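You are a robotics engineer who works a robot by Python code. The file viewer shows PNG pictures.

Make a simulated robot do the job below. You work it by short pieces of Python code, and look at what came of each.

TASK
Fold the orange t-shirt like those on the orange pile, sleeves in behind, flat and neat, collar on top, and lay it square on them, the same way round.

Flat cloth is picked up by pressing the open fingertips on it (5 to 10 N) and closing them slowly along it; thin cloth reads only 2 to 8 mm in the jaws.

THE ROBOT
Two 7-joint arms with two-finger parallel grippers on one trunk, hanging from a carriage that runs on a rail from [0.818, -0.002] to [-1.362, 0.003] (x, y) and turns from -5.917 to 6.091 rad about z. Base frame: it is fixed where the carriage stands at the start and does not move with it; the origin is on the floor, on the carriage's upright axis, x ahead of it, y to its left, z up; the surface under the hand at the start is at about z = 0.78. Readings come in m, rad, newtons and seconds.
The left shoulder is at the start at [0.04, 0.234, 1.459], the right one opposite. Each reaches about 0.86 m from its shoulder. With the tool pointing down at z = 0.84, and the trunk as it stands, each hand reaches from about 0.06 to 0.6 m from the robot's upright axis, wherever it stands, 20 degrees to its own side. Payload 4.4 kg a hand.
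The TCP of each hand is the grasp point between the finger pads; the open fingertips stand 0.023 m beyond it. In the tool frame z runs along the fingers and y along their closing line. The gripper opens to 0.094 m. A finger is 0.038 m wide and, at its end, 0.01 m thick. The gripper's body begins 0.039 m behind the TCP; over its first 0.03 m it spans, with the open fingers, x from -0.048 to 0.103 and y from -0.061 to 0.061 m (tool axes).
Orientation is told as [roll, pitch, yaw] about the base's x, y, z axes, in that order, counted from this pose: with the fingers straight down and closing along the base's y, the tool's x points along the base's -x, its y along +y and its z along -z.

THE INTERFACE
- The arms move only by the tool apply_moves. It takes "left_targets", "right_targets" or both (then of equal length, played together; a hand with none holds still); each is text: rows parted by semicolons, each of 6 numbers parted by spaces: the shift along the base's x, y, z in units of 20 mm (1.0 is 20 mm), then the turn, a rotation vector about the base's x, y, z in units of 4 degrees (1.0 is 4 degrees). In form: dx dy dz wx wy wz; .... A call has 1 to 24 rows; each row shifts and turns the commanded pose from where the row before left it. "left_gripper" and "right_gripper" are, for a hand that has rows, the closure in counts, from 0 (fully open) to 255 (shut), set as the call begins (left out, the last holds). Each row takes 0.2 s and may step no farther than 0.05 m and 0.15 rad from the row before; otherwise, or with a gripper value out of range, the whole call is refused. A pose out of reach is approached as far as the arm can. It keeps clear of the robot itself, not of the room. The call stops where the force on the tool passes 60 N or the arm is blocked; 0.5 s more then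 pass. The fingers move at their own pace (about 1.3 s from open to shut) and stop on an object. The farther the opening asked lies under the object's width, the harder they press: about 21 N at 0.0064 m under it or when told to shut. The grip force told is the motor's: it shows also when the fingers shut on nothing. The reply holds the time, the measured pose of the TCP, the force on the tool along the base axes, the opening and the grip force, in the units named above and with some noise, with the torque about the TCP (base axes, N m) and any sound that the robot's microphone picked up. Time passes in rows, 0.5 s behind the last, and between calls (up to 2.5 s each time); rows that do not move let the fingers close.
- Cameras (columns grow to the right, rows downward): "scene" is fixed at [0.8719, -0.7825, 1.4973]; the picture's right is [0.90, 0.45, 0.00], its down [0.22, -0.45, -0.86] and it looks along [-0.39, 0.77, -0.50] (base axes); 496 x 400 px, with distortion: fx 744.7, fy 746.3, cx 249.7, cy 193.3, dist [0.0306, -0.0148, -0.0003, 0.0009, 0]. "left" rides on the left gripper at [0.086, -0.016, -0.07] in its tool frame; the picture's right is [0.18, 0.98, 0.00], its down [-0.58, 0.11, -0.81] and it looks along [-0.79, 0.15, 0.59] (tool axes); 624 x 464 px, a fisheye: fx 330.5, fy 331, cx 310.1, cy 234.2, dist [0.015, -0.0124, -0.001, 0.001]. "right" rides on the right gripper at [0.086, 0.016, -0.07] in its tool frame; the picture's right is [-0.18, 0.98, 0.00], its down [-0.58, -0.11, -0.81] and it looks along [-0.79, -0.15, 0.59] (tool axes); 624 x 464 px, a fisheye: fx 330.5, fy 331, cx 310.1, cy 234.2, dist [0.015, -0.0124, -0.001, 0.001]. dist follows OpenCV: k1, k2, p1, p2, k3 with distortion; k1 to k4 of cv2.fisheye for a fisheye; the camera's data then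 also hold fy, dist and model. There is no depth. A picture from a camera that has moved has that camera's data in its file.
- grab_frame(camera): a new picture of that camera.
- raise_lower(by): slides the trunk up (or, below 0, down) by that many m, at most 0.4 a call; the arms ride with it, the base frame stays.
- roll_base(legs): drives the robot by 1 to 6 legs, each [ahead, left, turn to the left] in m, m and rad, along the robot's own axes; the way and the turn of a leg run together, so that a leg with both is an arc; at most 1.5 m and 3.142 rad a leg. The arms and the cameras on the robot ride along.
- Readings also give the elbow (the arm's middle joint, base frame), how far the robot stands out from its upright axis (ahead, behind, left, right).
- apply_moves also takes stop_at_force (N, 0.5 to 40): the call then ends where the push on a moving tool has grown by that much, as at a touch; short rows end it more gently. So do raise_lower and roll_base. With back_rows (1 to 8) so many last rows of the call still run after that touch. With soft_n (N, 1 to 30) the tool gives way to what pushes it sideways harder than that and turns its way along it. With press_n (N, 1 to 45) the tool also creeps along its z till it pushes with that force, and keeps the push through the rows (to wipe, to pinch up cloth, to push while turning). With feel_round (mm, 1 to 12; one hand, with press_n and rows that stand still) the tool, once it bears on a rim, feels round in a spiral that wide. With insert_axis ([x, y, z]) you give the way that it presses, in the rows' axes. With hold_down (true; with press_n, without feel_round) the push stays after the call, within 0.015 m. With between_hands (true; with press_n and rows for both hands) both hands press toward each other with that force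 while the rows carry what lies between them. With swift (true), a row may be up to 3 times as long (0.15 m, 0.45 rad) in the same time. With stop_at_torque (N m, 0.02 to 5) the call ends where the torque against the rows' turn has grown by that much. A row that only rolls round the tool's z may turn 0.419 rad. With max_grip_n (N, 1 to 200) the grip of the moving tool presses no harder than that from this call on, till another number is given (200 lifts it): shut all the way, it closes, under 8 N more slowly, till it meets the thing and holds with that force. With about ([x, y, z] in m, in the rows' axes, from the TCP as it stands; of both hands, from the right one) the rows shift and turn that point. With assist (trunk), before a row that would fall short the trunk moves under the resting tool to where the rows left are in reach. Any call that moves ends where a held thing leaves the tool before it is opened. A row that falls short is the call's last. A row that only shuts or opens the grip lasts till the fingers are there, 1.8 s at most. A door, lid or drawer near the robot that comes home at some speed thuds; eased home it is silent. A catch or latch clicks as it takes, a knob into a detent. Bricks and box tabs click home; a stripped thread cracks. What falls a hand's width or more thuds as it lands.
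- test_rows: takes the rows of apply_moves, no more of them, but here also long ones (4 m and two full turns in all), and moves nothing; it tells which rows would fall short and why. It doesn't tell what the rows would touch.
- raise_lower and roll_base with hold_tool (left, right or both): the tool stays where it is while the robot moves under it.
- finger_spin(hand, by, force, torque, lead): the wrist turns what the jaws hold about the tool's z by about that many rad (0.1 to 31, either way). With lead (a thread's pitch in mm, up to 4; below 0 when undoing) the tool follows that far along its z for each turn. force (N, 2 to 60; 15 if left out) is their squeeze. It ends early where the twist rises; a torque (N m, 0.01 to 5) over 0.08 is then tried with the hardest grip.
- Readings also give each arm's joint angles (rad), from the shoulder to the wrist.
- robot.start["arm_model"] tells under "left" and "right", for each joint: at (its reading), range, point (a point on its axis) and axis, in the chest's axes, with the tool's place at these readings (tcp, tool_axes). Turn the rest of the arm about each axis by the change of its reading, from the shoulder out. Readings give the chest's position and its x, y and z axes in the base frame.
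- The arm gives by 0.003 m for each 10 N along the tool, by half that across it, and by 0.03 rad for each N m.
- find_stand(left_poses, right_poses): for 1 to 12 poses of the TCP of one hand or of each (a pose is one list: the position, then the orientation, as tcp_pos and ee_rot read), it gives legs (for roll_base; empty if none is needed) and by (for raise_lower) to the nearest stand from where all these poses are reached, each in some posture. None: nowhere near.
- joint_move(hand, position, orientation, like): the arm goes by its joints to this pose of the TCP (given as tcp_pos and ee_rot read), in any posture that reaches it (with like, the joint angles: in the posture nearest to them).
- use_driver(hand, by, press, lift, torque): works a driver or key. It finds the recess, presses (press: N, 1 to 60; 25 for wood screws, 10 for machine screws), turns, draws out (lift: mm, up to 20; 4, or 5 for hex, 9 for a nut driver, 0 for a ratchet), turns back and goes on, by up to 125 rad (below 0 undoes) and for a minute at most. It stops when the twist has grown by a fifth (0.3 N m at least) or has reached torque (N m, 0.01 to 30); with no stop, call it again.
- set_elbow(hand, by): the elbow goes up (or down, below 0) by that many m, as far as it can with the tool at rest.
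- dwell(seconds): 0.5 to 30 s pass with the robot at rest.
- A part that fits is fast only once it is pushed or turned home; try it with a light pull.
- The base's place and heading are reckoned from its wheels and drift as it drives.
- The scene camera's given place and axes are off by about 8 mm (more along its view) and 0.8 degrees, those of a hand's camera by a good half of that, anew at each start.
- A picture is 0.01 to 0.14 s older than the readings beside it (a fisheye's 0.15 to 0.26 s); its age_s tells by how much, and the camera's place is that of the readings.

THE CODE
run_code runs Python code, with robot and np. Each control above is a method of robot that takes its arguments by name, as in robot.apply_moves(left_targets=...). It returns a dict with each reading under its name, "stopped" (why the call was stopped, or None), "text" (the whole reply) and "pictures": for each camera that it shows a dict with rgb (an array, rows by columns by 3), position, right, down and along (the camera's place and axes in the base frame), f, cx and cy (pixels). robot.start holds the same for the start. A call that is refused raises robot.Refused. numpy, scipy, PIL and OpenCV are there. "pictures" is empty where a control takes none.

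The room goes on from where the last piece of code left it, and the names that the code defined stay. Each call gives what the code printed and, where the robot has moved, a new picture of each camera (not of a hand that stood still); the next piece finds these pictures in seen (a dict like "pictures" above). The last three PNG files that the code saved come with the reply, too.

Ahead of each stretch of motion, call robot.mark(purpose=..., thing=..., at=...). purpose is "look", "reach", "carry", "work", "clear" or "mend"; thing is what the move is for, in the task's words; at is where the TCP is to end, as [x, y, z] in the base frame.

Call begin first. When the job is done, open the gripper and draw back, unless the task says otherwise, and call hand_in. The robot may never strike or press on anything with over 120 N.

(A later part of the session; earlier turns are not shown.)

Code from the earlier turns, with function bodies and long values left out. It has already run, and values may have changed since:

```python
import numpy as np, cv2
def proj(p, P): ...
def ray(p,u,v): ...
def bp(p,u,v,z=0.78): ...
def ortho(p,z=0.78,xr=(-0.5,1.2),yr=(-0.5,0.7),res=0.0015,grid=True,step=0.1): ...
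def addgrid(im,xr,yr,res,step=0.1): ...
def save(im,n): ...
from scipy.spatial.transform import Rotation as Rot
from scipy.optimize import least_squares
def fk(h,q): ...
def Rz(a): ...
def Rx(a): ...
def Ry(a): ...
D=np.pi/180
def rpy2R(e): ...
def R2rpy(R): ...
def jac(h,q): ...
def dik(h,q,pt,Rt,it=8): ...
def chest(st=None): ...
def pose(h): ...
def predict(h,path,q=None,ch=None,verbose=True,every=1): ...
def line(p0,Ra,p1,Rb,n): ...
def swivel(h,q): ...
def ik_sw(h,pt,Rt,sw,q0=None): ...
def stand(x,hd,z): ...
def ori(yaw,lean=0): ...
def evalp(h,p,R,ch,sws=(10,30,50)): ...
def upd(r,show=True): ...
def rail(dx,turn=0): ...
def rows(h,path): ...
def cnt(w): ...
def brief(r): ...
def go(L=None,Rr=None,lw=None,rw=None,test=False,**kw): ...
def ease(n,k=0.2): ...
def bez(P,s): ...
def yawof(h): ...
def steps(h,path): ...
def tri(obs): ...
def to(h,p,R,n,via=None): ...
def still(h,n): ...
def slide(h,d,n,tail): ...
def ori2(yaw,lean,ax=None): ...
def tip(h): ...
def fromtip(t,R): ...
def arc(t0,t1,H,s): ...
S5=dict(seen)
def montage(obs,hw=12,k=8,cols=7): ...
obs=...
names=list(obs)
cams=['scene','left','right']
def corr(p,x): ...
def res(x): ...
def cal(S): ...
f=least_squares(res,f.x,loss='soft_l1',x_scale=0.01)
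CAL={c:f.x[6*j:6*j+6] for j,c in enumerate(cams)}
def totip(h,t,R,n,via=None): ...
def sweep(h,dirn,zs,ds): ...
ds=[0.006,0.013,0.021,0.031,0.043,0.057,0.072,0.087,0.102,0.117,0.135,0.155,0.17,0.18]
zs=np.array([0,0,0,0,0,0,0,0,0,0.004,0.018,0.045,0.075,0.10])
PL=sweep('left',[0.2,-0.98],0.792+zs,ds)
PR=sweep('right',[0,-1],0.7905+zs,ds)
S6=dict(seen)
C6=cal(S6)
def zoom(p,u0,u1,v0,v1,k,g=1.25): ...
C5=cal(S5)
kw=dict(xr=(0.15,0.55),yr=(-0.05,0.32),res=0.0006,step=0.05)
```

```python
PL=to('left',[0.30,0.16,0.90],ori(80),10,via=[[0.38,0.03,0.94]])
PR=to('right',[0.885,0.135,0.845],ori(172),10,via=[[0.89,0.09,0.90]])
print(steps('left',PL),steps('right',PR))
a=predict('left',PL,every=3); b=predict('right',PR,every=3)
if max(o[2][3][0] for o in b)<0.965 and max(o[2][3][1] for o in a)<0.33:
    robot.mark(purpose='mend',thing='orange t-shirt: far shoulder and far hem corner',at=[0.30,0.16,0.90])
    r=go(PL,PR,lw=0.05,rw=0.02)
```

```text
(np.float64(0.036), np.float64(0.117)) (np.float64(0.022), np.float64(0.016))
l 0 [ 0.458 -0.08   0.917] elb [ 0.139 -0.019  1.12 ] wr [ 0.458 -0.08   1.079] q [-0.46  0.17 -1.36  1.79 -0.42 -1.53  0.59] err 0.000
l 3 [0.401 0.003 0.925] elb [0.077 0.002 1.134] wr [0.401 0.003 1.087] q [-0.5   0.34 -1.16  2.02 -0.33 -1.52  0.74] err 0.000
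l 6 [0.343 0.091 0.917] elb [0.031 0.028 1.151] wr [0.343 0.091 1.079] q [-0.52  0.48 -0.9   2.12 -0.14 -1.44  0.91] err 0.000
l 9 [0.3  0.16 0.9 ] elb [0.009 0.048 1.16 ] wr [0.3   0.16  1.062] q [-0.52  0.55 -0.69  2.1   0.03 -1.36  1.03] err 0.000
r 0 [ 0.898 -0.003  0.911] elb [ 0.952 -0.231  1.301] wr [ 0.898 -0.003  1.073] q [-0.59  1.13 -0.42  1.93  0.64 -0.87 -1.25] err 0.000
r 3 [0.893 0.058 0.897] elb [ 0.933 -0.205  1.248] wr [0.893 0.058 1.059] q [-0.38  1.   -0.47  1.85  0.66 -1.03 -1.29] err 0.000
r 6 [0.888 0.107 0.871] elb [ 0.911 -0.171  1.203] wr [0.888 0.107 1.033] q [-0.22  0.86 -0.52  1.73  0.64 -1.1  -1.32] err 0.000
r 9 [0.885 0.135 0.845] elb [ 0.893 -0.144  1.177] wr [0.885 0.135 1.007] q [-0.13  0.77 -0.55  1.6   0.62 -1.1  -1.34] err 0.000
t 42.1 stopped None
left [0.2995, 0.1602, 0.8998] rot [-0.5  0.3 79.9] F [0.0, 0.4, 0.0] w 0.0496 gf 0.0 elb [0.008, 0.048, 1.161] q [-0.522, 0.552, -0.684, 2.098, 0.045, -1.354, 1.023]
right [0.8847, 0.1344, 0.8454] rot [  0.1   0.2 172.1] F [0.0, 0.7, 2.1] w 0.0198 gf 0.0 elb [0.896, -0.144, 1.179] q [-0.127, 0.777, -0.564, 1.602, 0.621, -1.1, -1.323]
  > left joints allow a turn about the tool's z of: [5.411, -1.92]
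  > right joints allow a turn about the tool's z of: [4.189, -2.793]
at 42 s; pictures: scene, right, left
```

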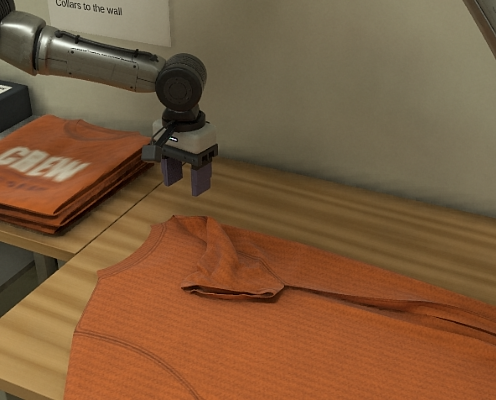

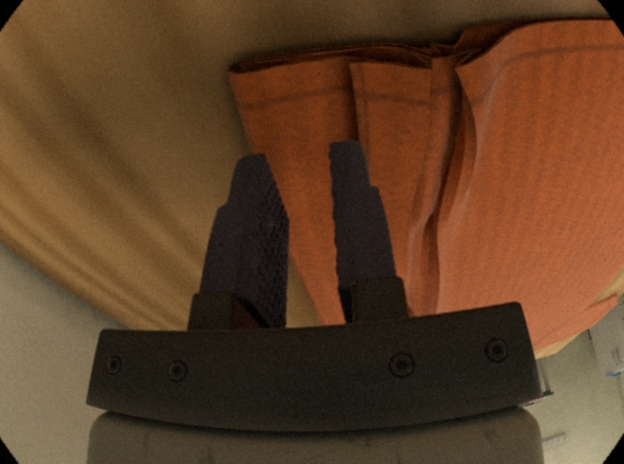

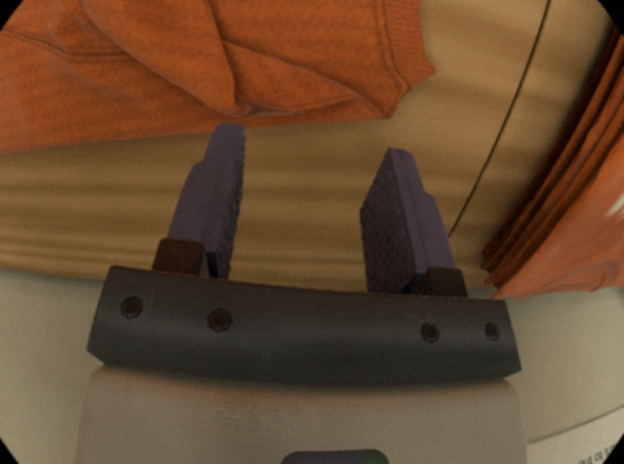

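```python
S7=dict(seen); C7=cal(S7)
save(zoom(S7['scene'],140,310,200,320,8),'z.png')
save(np.vstack([zoom(S7['left'],40,460,0,160,3)[::-1,::-1],zoom(S7['right'],180,600,0,200,3)]),'z2.png')
save(np.hstack([ortho(C7['left'],0.795,xr=(0.18,0.48),yr=(0.05,0.3),res=0.0004,step=0.02),ortho(C7['right'],0.79,xr=(0.75,0.97),yr=(0.0,0.25),res=0.0004,step=0.02)]),'o1.png')
print(tri([(C7['left'],236,113),(C7['scene'],207,217)]))
print(tri([(C7['left'],392,117),(C7['scene'],173,215)]))
```

```text
(array([0.3357, 0.1617, 0.8294]), [array([ 1.9, -3.3]), array([ 0.8, -0.8])])
(array([0.2474, 0.1887, 0.7928]), [array([-1. ,  0.7]), array([-0.4,  0.1])])
at 42 s; pictures: z.png, z2.png, o1.png
```

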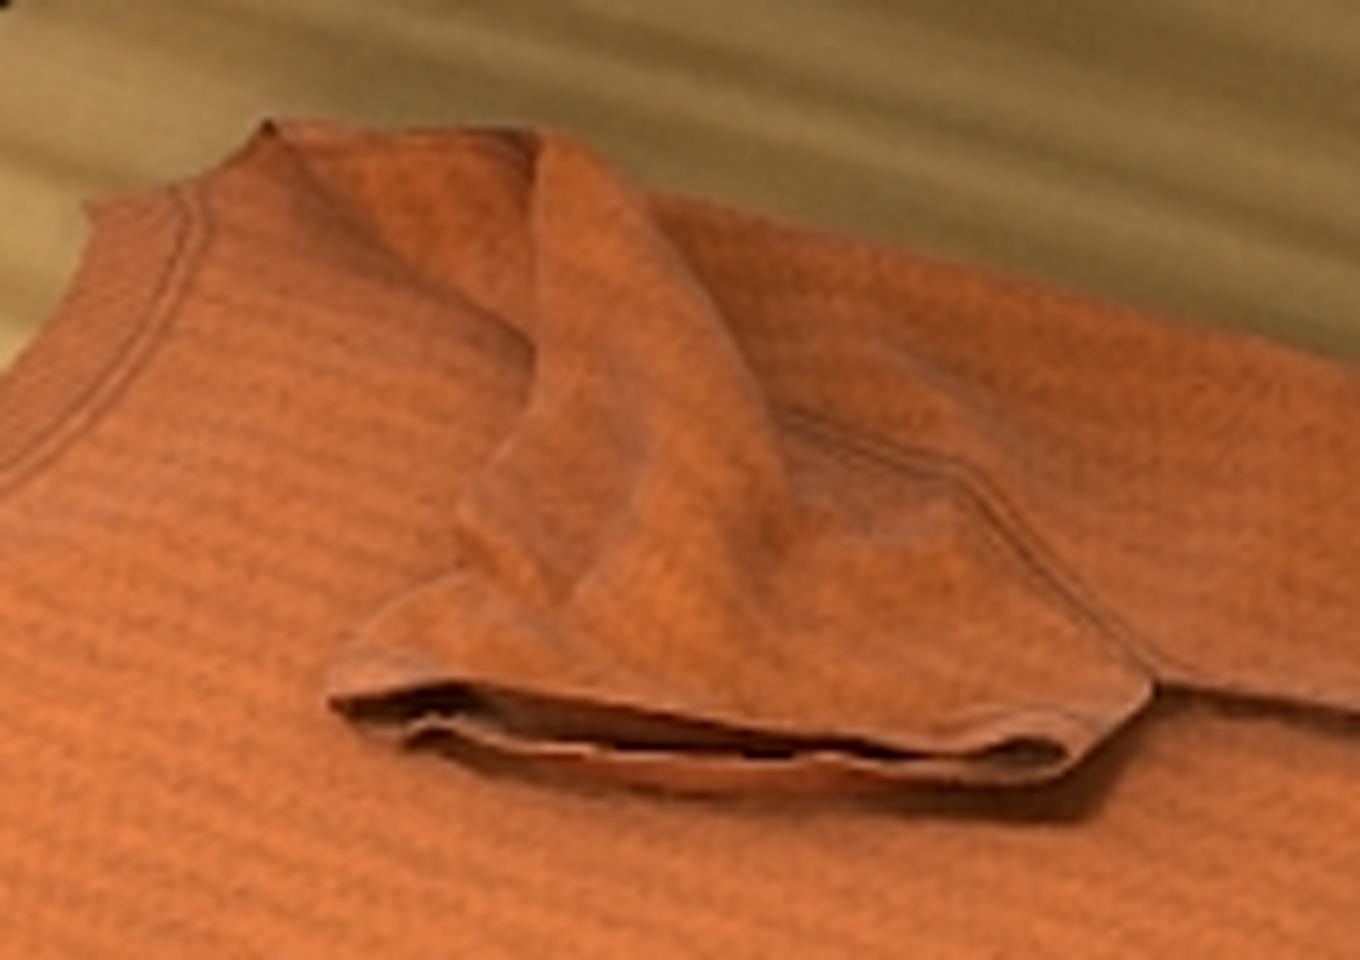

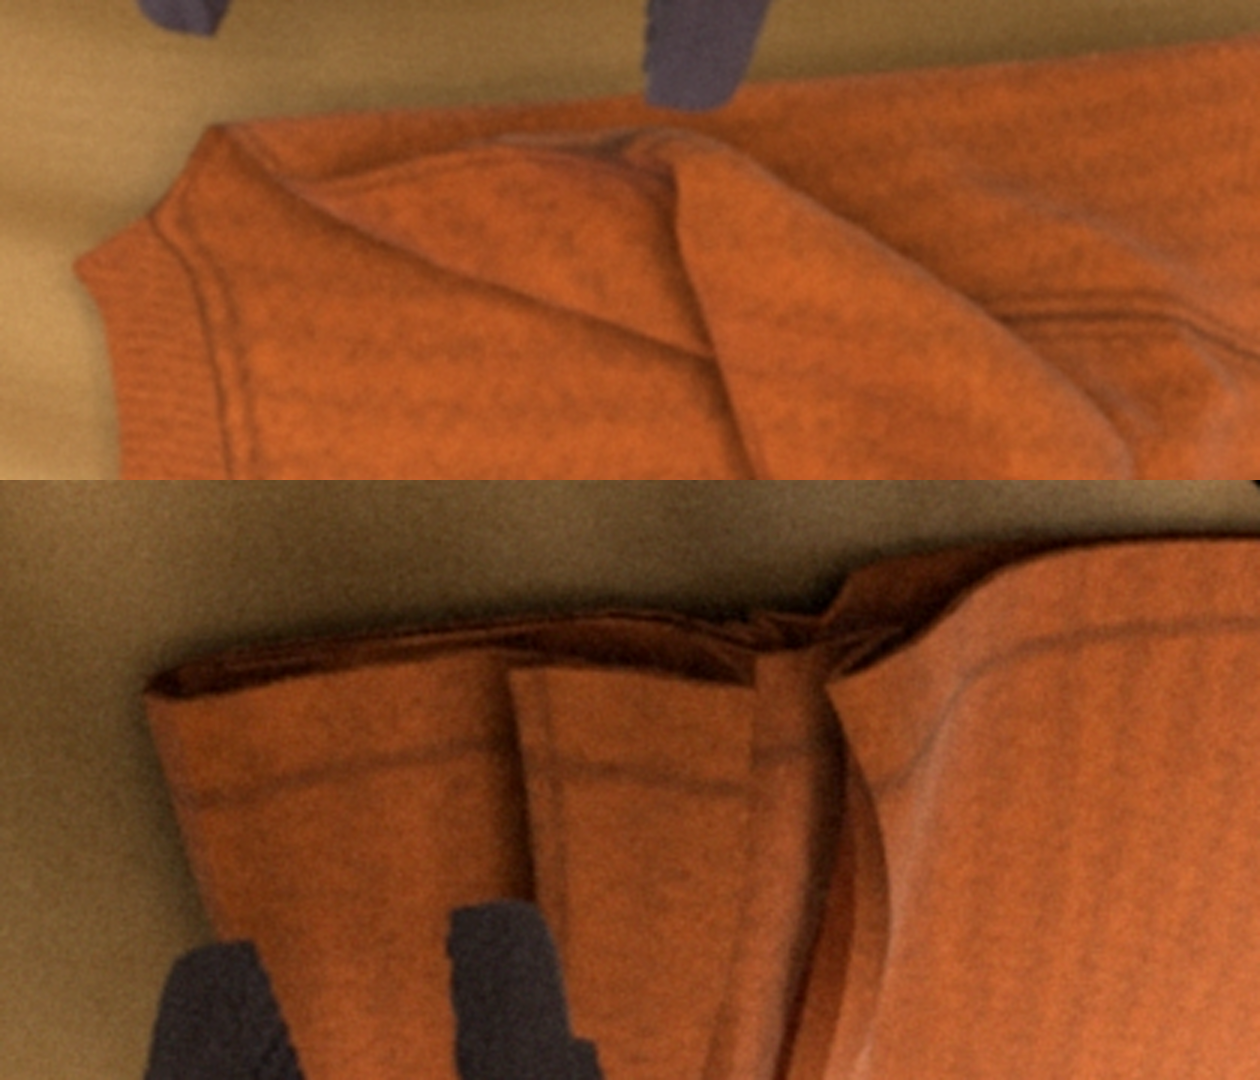

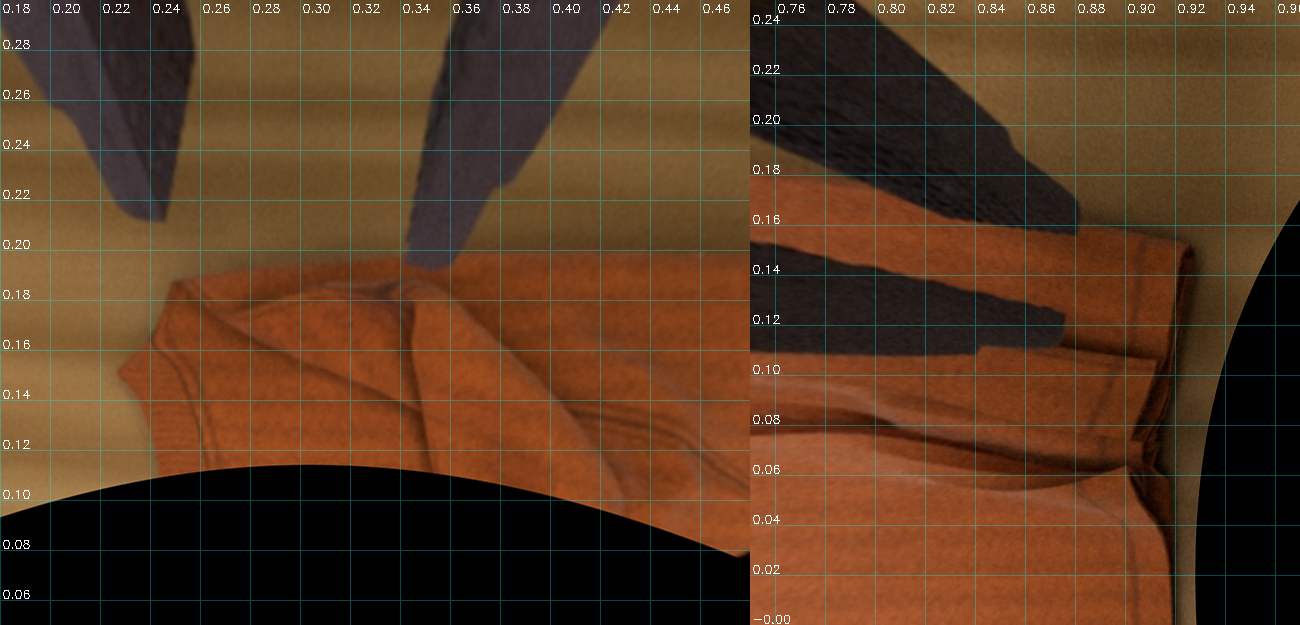

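```python
print('tip',tri([(C6['left'],521,51),(C7['scene'],181.3,287.8)]))
print('kink',tri([(C6['left'],550,96),(C7['scene'],197.5,264)]))
robot.mark(purpose='mend',thing='orange t-shirt: far hem corner',at=[0.887,0.192,0.81])
r=go(Rr=totip('right',[0.885,0.135,0.789],ori(172),4))
p,R=pose('right')
P=[(p,R)]*3+[(p+np.array([0.002,0.057,0])*s,ori(172+8*s)) for s in ease(8)]
r=go(Rr=P,press_n=6)
```

```text
tip (array([0.3681, 0.0146, 0.7896]), [array([ 0., -0.]), array([-0., -0.])])
kink (array([0.3729, 0.0542, 0.8062]), [array([2.8, 5.3]), array([-1.3,  2.3])])
t 43.4 stopped None
left [0.2997, 0.1599, 0.8997] rot [-0.4  0.2 79.8] F [0.0, 0.4, 0.5] w 0.0496 gf 0.1 elb [0.008, 0.048, 1.16] q [-0.522, 0.55, -0.686, 2.1, 0.042, -1.356, 1.023]
right [0.8859, 0.1347, 0.8117] rot [ -0.3  -0.2 172.1] F [-1.4, 0.7, 1.7] w 0.0198 gf 0.1 elb [0.88, -0.133, 1.162] q [-0.106, 0.712, -0.565, 1.47, 0.611, -1.028, -1.391]
  > right joints allow a turn about the tool's z of: [4.189, -2.793]
t 46.3 stopped None
left [0.3, 0.1599, 0.8997] rot [-0.4  0.2 79.8] F [0.2, 0.2, 0.5] w 0.0496 gf 0.2 elb [0.008, 0.048, 1.16] q [-0.522, 0.55, -0.686, 2.1, 0.042, -1.356, 1.023]
right [0.8878, 0.1918, 0.808] rot [  0.1  -0.1 179.8] F [-2.0, -1.3, 6.0] w 0.0196 gf 0.1 elb [0.8769, -0.081, 1.15] q [0.058, 0.646, -0.641, 1.346, 0.632, -1.066, -1.541]
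  > right joints allow a turn about the tool's z of: [4.538, -1.745]
at 47 s; pictures: scene, right
```

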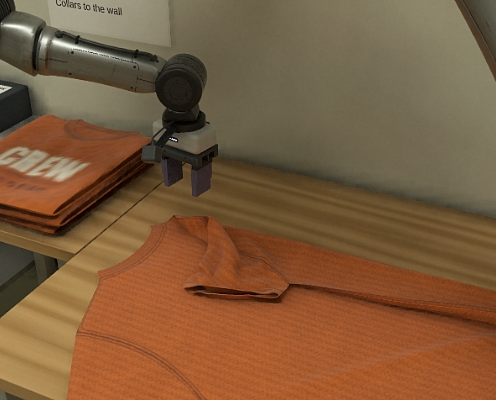

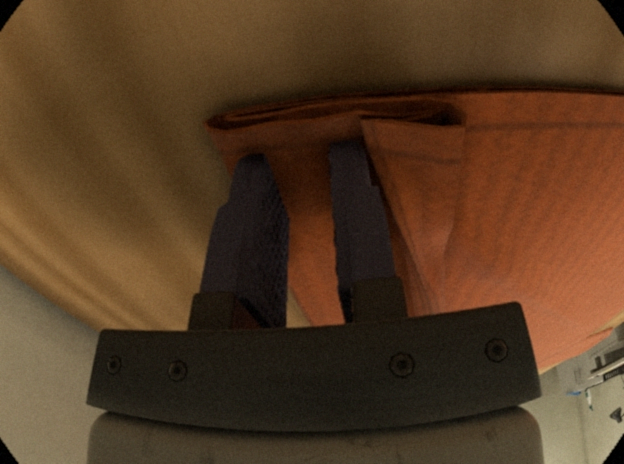

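```python
S8=dict(seen); C8=cal(S8)
save(ortho(C8['scene'],0.788,xr=(0.15,0.9),yr=(-0.3,0.3),res=0.0007,step=0.05),'o2.png')
save(ortho(C8['right'],0.787,xr=(0.7,0.97),yr=(-0.05,0.28),res=0.0005,step=0.02),'o1.png')
save(zoom(S8['right'],190,510,70,300,4),'z.png')
```

```text
at 47 s; pictures: o2.png, o1.png, z.png
```

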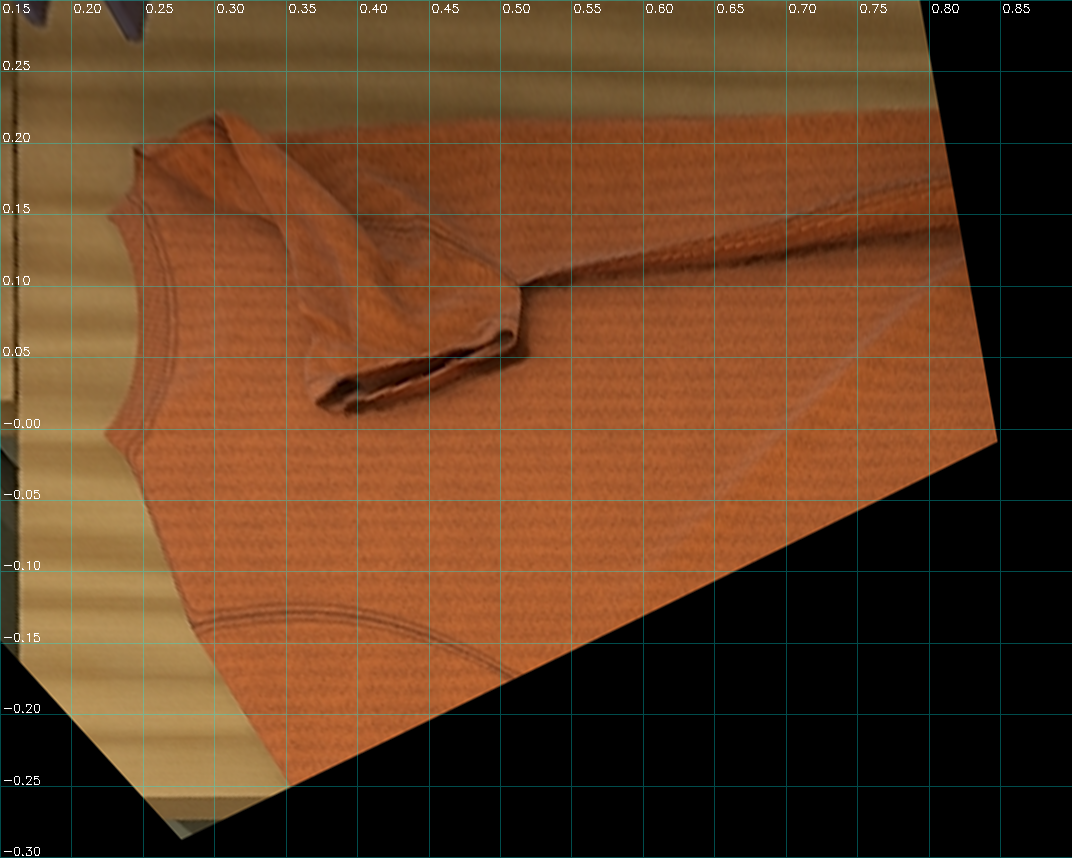

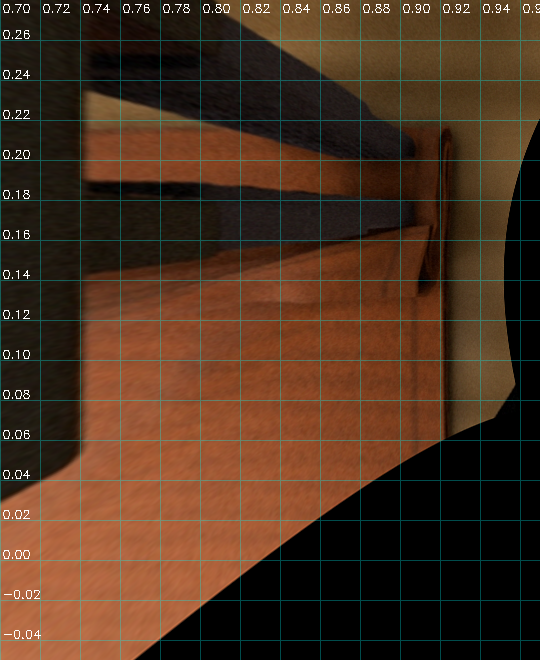

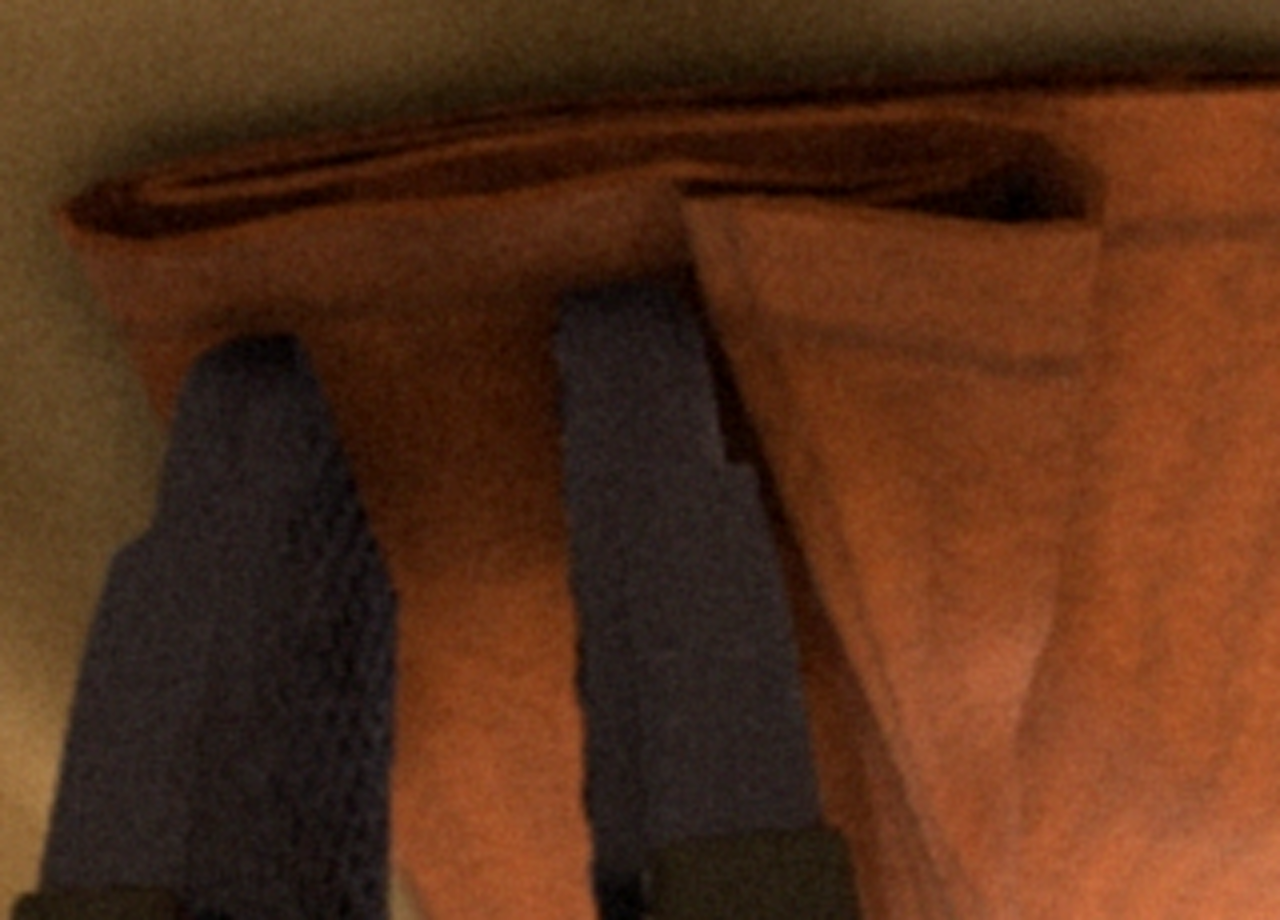

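```python
PL=totip('left',[0.383,0.030,0.7878],ori(53),10,via=[[0.37,0.05,0.885],[0.383,0.028,0.85]])
print(steps('left',PL)); predict('left',PL,every=9)
robot.mark(purpose='mend',thing='orange t-shirt: far sleeve tip',at=[0.383,0.03,0.811])
r=go(PL,lw=0.072)
```

```text
(np.float64(0.035), np.float64(0.054))
l 0 [0.309 0.145 0.901] elb [0.014 0.04  1.158] wr [0.308 0.146 1.063] q [-0.53  0.53 -0.72  2.1   0.   -1.37  1.02] err 0.000
l 9 [0.383 0.03  0.811] elb [0.092 0.019 1.121] wr [0.383 0.03  0.973] q [-0.44  0.32 -1.04  1.67 -0.24 -1.19  0.86] err 0.000
t 49.5 stopped None
left [0.3831, 0.0302, 0.8112] rot [ 0.2  0.  53. ] F [2.2, 0.1, 0.4] w 0.0716 gf 0.1 elb [0.092, 0.017, 1.122] q [-0.445, 0.312, -1.031, 1.67, -0.25, -1.192, 0.855]
right [0.8877, 0.192, 0.808] rot [  0.   -0.1 179.8] F [-0.8, -0.6, 3.5] w 0.0196 gf 0.0 elb [0.8769, -0.081, 1.15] q [0.058, 0.646, -0.641, 1.346, 0.632, -1.066, -1.541]
  > left joints allow a turn about the tool's z of: [5.061, -1.92]
at 50 s; pictures: scene, left
```

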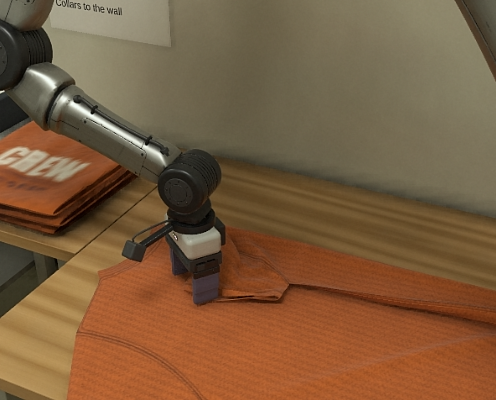

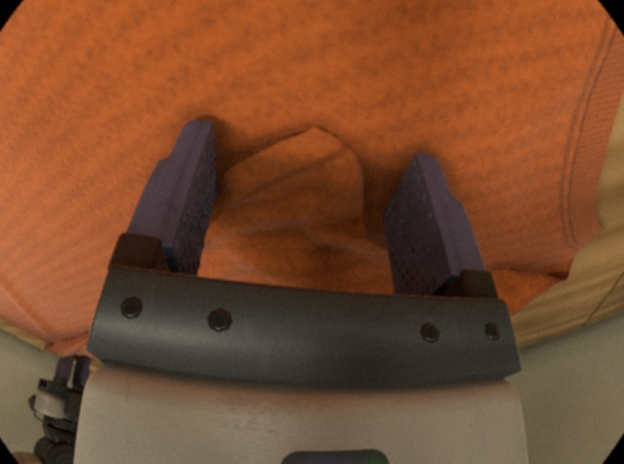

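```python
r=go(still('left',6),lw=0)
```

```text
t 52.3 stopped None
left [0.3832, 0.0312, 0.8116] rot [ 0.1 -0.1 53. ] F [2.3, -1.1, 1.5] w 0.005 gf 21.0 elb [0.092, 0.017, 1.122] q [-0.445, 0.312, -1.03, 1.674, -0.248, -1.192, 0.852]
right [0.8877, 0.192, 0.808] rot [  0.   -0.1 179.8] F [-0.8, -0.4, 3.7] w 0.0196 gf 0.1 elb [0.8769, -0.081, 1.15] q [0.058, 0.646, -0.641, 1.346, 0.632, -1.066, -1.541]
  > left joints allow a turn about the tool's z of: [5.061, -1.92]
at 52 s; pictures: scene, left
```

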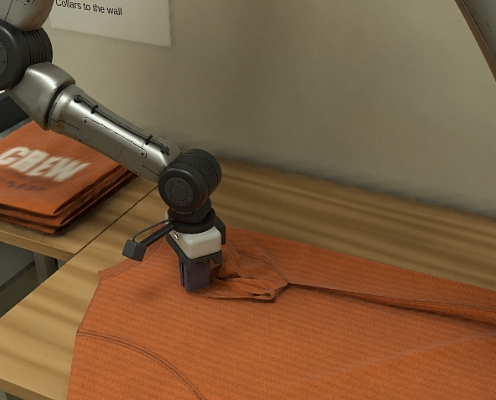

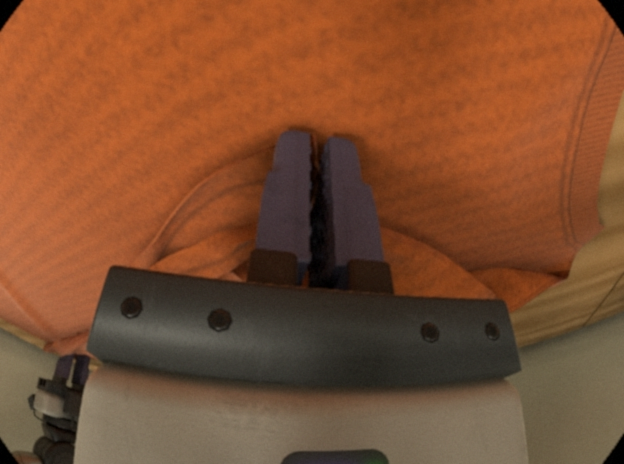

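```python
PL=totip('left',[0.40,0.045,0.925],ori2(80,15,0),8,via=[[0.39,0.025,0.86]])
print(steps('left',PL)); predict('left',PL,every=9)
robot.mark(purpose='mend',thing='orange t-shirt: far sleeve',at=[0.40,0.04,0.947])
r=go(PL)
```

```text
(np.float64(0.02), np.float64(0.077))
l 0 [0.384 0.03  0.821] elb [0.089 0.011 1.125] wr [0.384 0.027 0.983] q [-0.47  0.31 -1.02  1.71 -0.28 -1.21  0.88] err 0.000
l 7 [0.4   0.039 0.947] elb [ 0.084 -0.063  1.162] wr [ 0.4   -0.003  1.104] q [-0.69  0.26 -0.98  2.07 -0.69 -1.42  1.2 ] err 0.000
t 54.4 stopped None
left [0.4002, 0.0392, 0.9476] rot [  2.7 -14.7  79.5] F [1.0, 0.2, 1.8] w 0.005 gf 21.1 elb [0.083, -0.06, 1.161] q [-0.677, 0.26, -0.991, 2.072, -0.686, -1.431, 1.203]
right [0.8877, 0.1921, 0.808] rot [  0.   -0.1 179.8] F [-0.9, -0.9, 5.8] w 0.0196 gf 0.0 elb [0.876, -0.081, 1.15] q [0.058, 0.644, -0.641, 1.342, 0.632, -1.065, -1.543]
  > left joints allow a turn about the tool's z of: [5.76, -2.094]
at 55 s; pictures: scene, left
```

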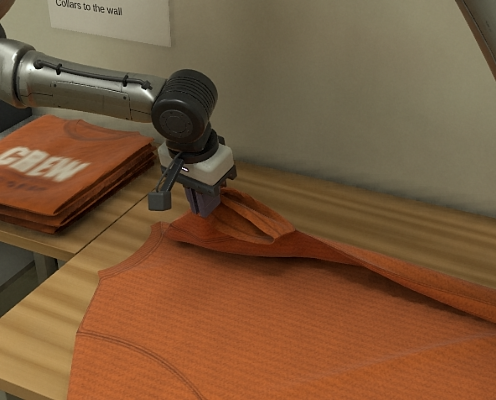

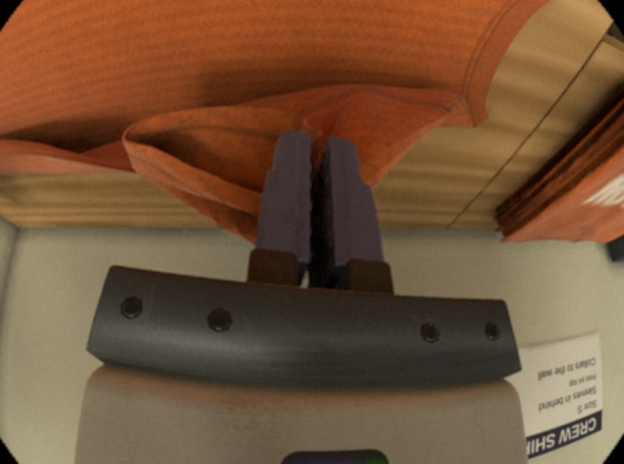

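```python
S9=dict(seen); C9=cal(S9)
save(zoom(S9['scene'],130,496,170,350,4),'z.png')
save(ortho(C9['left'],0.786,xr=(0.15,0.8),yr=(0.0,0.35),res=0.0005,step=0.05),'o1.png')
```

```text
at 55 s; pictures: z.png, o1.png
```

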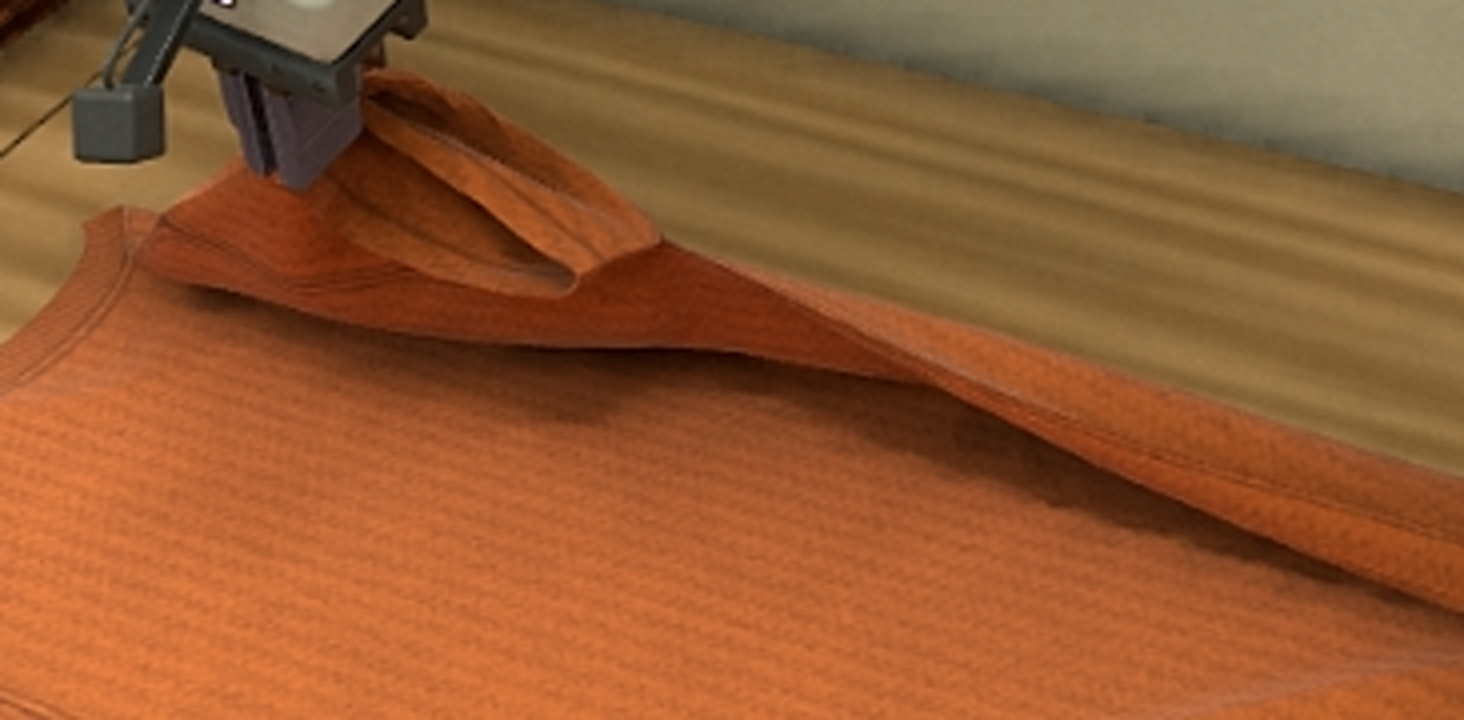

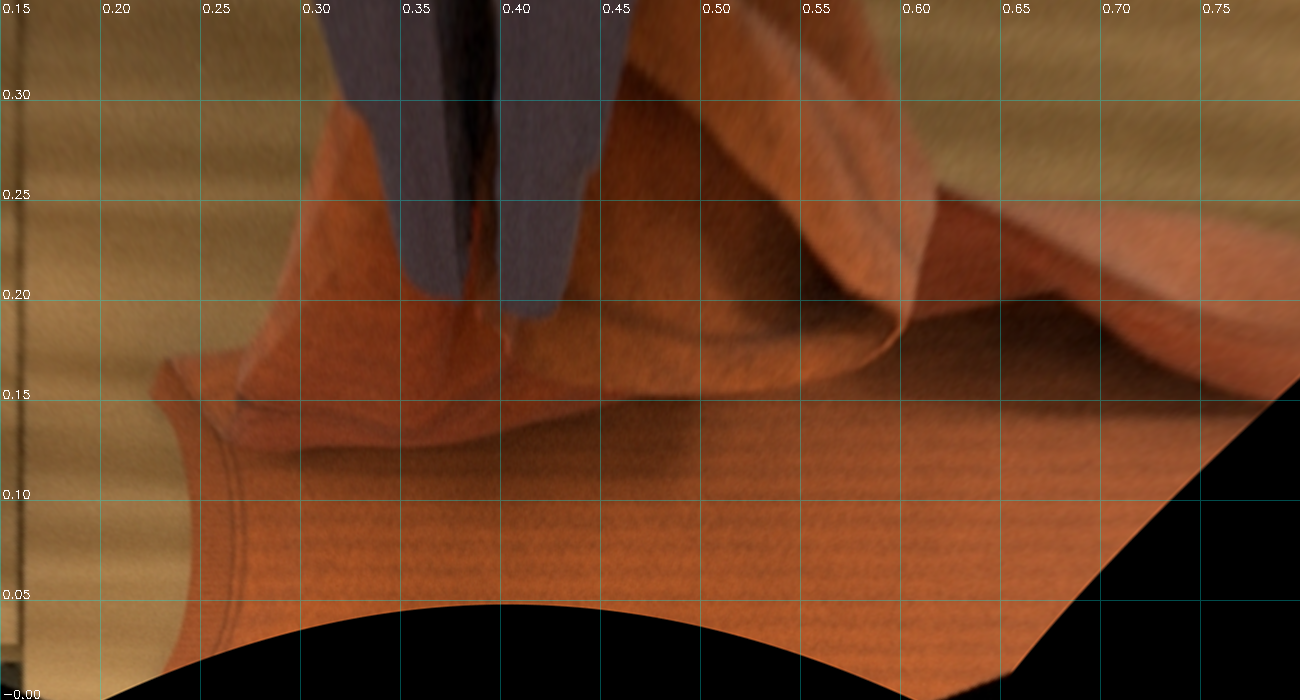

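```python
def fromF(F,R):  # F: wall-side end of the fingertips
    return (np.array(F)-0.023*R[:,2]+0.019*R[:,0],R)
def getF(h): p,R=pose(h); return p+0.023*R[:,2]-0.019*R[:,0]
F0=getF('left'); print(F0)
PL=[fromF(bez([F0,[0.39,0.17,1.0],[0.385,0.305,0.965]],s),ori2(80+5*s,15-25*s,0)) for s in ease(10)]
print(steps('left',PL)); a=predict('left',PL,every=3)
if max(o[2][3][1] for o in a)<0.33 and max(o[1] for o in a)<0.002:
    robot.mark(purpose='mend',thing='orange t-shirt: far sleeve',at=list(PL[-1][0].round(3)))
    r=go(PL)
```

```text
[0.40353933 0.06320865 0.93020938]
(np.float64(0.031), np.float64(0.052))
l 0 [0.399 0.05  0.954] elb [ 0.083 -0.056  1.159] wr [0.399 0.011 1.112] q [-0.67  0.26 -0.97  2.11 -0.65 -1.46  1.17] err 0.000
l 3 [0.392 0.128 0.989] elb [ 0.093 -0.019  1.135] wr [0.392 0.113 1.151] q [-0.56  0.26 -0.8   2.29 -0.31 -1.67  0.98] err 0.000
l 6 [0.386 0.217 1.   ] elb [0.123 0.041 1.106] wr [0.386 0.227 1.162] q [-0.37  0.23 -0.56  2.27  0.04 -1.87  0.86] err 0.000
l 9 [0.383 0.29  0.991] elb [0.15  0.097 1.091] wr [0.383 0.319 1.15 ] q [-0.21  0.2  -0.4   2.12  0.25 -1.96  0.78] err 0.000
t 57.8 stopped None
left [0.383, 0.2897, 0.9902] rot [-0.9  9.8 85.1] F [0.8, -2.1, -0.1] w 0.0052 gf 21.1 elb [0.15, 0.095, 1.091] q [-0.211, 0.201, -0.393, 2.121, 0.239, -1.96, 0.777]
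right [0.8876, 0.1923, 0.8081] rot [  0.   -0.1 179.8] F [-1.0, 0.5, 6.6] w 0.0196 gf 0.0 elb [0.877, -0.081, 1.15] q [0.058, 0.644, -0.641, 1.346, 0.632, -1.065, -1.541]
  > left joints allow a turn about the tool's z of: [5.236, -1.222]
at 58 s; pictures: scene, left
```

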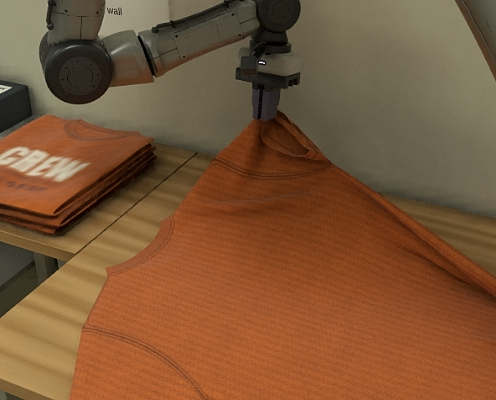

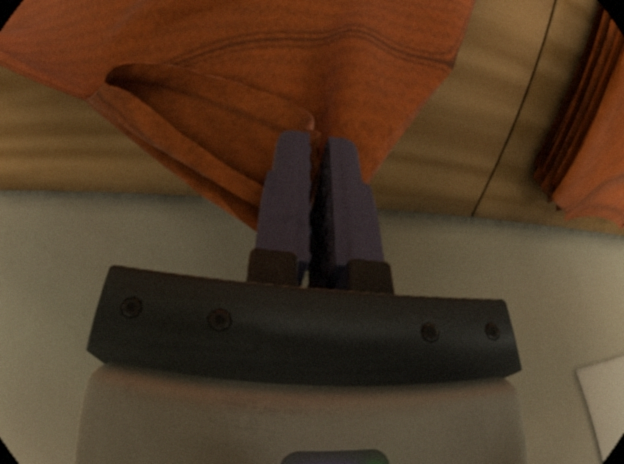

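```python
S10=dict(seen); C10=cal(S10)
save(zoom(S10['scene'],60,496,90,400,3),'z.png')
save(ortho(C10['scene'],0.785,xr=(0.15,0.9),yr=(-0.3,0.3),res=0.0007,step=0.05),'o2.png')
sh=tri([(C10['left'],453,66),(C10['scene'],216,157)]); print('shoulder',sh)
ap=tri([(C10['left'],88,98),(C10['scene'],332,163)]); print('armpit',ap)
F=getF('left'); print(F,tip('left'), np.linalg.norm(F-sh[0]), np.linalg.norm(F-ap[0]))
for n_,u,v in (('neckN',106,268),('neckF',159.5,222),('shN',85,326)): print(n_,bp(C10['scene'],u,v,0.7845))
```

```text
shoulder (array([0.3041, 0.2506, 0.8946]), [array([-2.1, -0.1]), array([-0.7, -0.3])])
armpit (array([0.5103, 0.2765, 0.9157]), [array([-2.2,  2.7]), array([-0.9,  0.8])])
[0.38463568 0.30442352 0.96430516] [0.38303129 0.2857695  0.96753835] 0.11933891423991591 0.13759980926867305
neckN [0.22742147 0.01228251 0.7845    ]
neckF [0.23114609 0.16970442 0.7845    ]
shN [ 0.28454958 -0.11976824  0.7845    ]
at 58 s; pictures: z.png, o2.png
```

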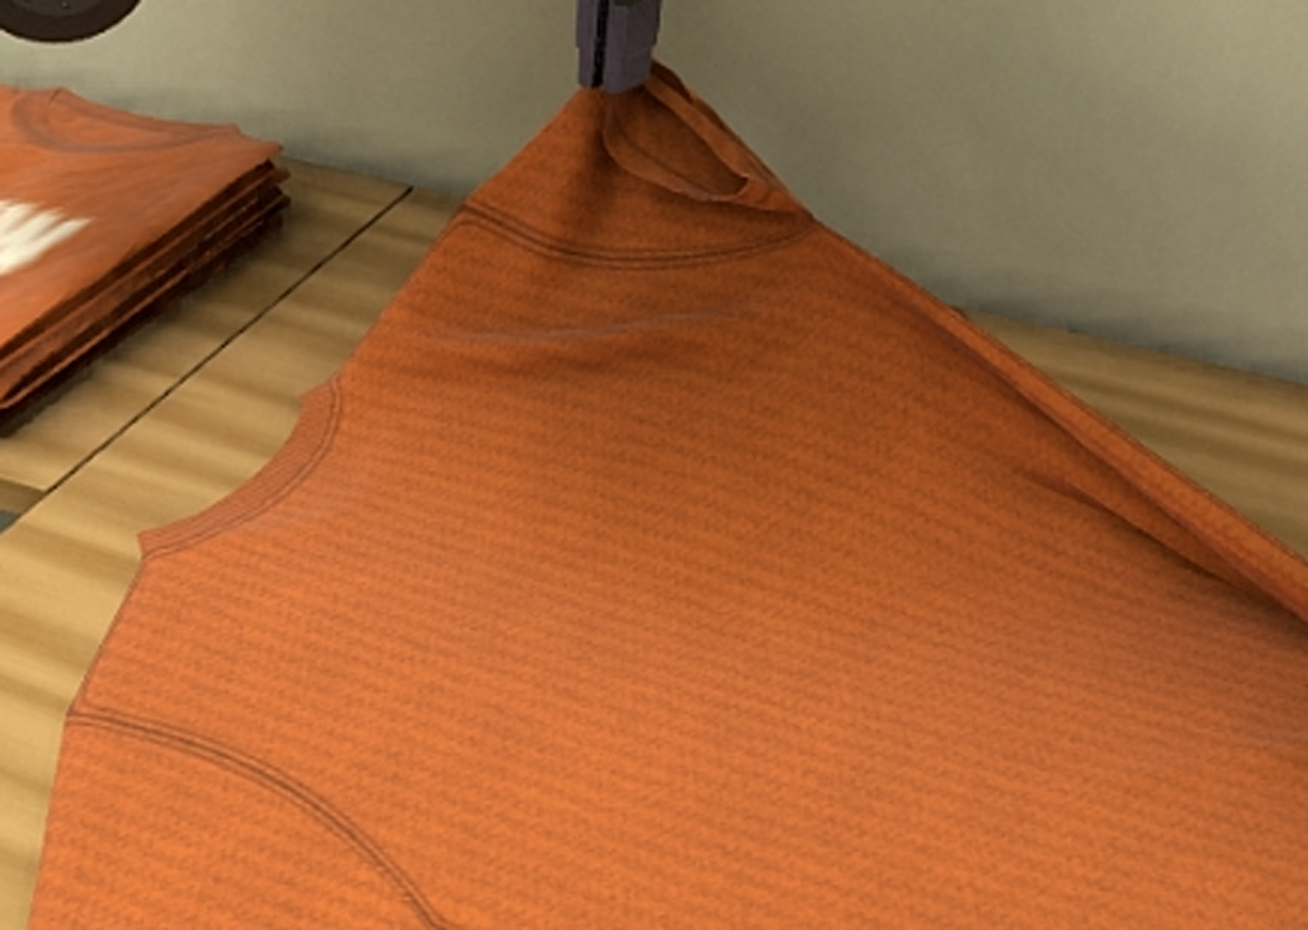

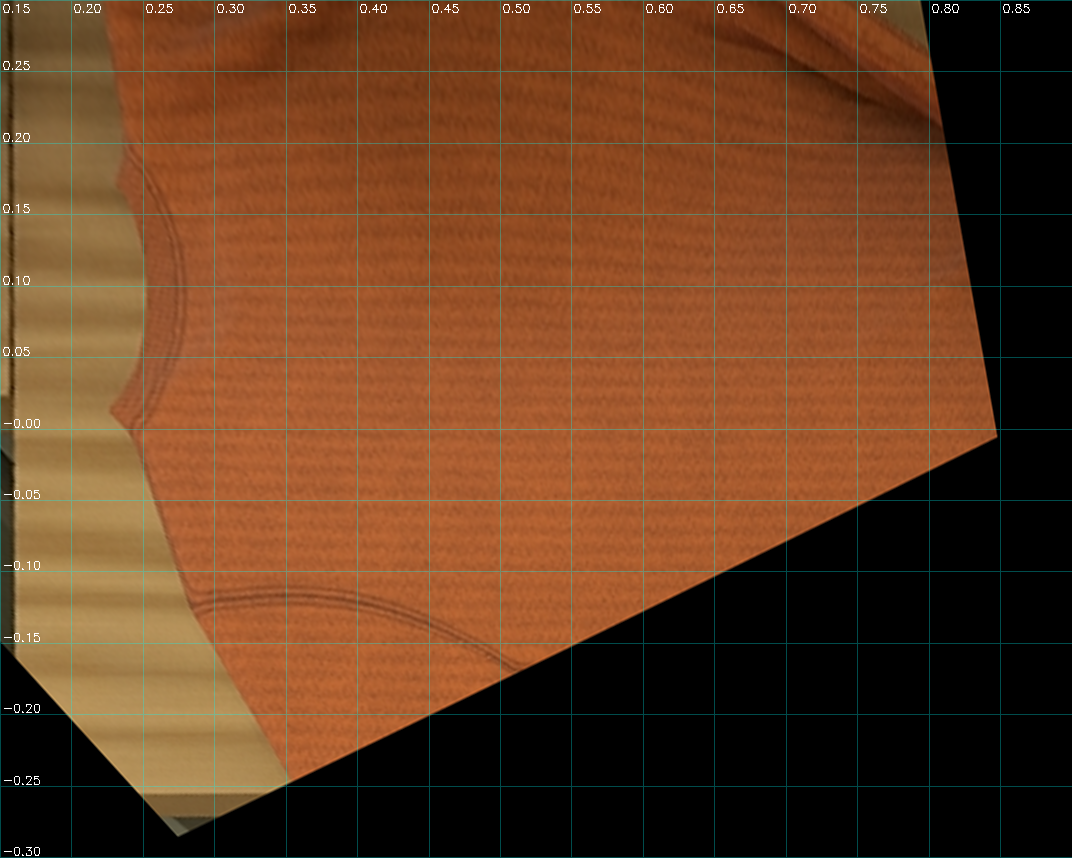

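```python
def resample(pts,n,k=0.2):
    pts=np.array(pts,float); d=np.r_[0,np.cumsum(np.linalg.norm(np.diff(pts,axis=0),axis=1))]; s=ease(n,k)
    return [np.array([np.interp(x*d[-1],d,pts[:,j]) for j in range(3)]) for x in s],s
pts=[tip('left'),[0.382,0.283,0.94],[0.381,0.268,0.926]]+[[0.38,0.229+0.143*np.cos(a*D),0.787+0.140*np.sin(a*D)] for a in range(85,175,8)]+[[0.378,0.083,0.797]]
P,s=resample(pts,14)
PL=[fromtip(p,ori2(85-8*x,-10+20*x,0)) for p,x in zip(P,s)]
print(steps('left',PL)); a=predict('left',PL,every=13)
robot.mark(purpose='work',thing='orange t-shirt: fold far sleeve in',at=list(PL[-1][0].round(3)))
r=go(PL)
```

```text
(np.float64(0.026), np.float64(0.031))
l 0 [0.383 0.289 0.982] elb [0.148 0.093 1.091] wr [0.383 0.315 1.142] q [-0.22  0.21 -0.4   2.1   0.23 -1.93  0.77] err 0.000
l 13 [0.378 0.079 0.82 ] elb [ 0.106 -0.037  1.138] wr [0.378 0.051 0.979] q [-0.59  0.21 -0.76  1.71 -0.47 -1.1   1.08] err 0.000
t 61.2 stopped None
left [0.3782, 0.0786, 0.8199] rot [ 2.3 -9.3 77.1] F [1.1, -0.9, -0.3] w 0.005 gf 21.3 elb [0.105, -0.035, 1.137] q [-0.586, 0.216, -0.768, 1.716, -0.459, -1.114, 1.086]
right [0.8877, 0.1925, 0.808] rot [ -0.1  -0.1 179.8] F [0.0, 1.1, 5.3] w 0.0196 gf 0.1 elb [0.877, -0.081, 1.15] q [0.058, 0.646, -0.641, 1.346, 0.63, -1.065, -1.541]
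  > left joints allow a turn about the tool's z of: [5.585, -1.396]
at 61 s; pictures: scene, left
```

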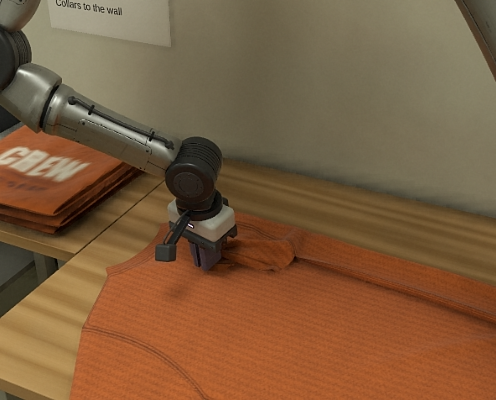

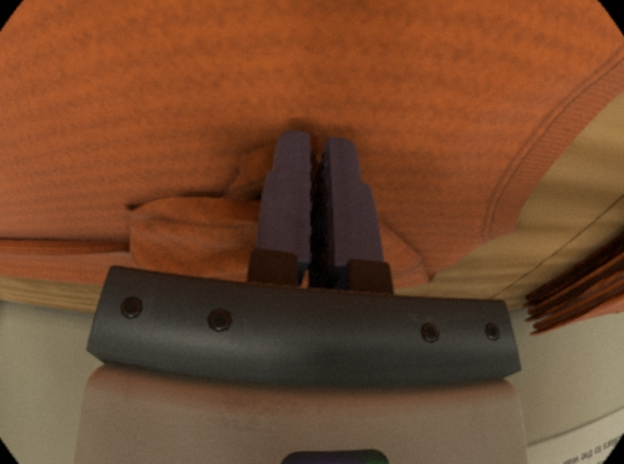

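```python
S11=dict(seen); C11=cal(S11)
save(zoom(S11['scene'],130,496,190,340,4),'z.png')
save(ortho(C11['scene'],0.79,xr=(0.15,0.9),yr=(-0.1,0.3),res=0.0006,step=0.05),'o2.png')
save(zoom(S11['left'],60,560,100,320,3),'z2.png')
print(bp(C11['left'],432,279,0.79))
```

```text
[0.27791198 0.24456194 0.79      ]
at 61 s; pictures: z.png, o2.png, z2.png
```

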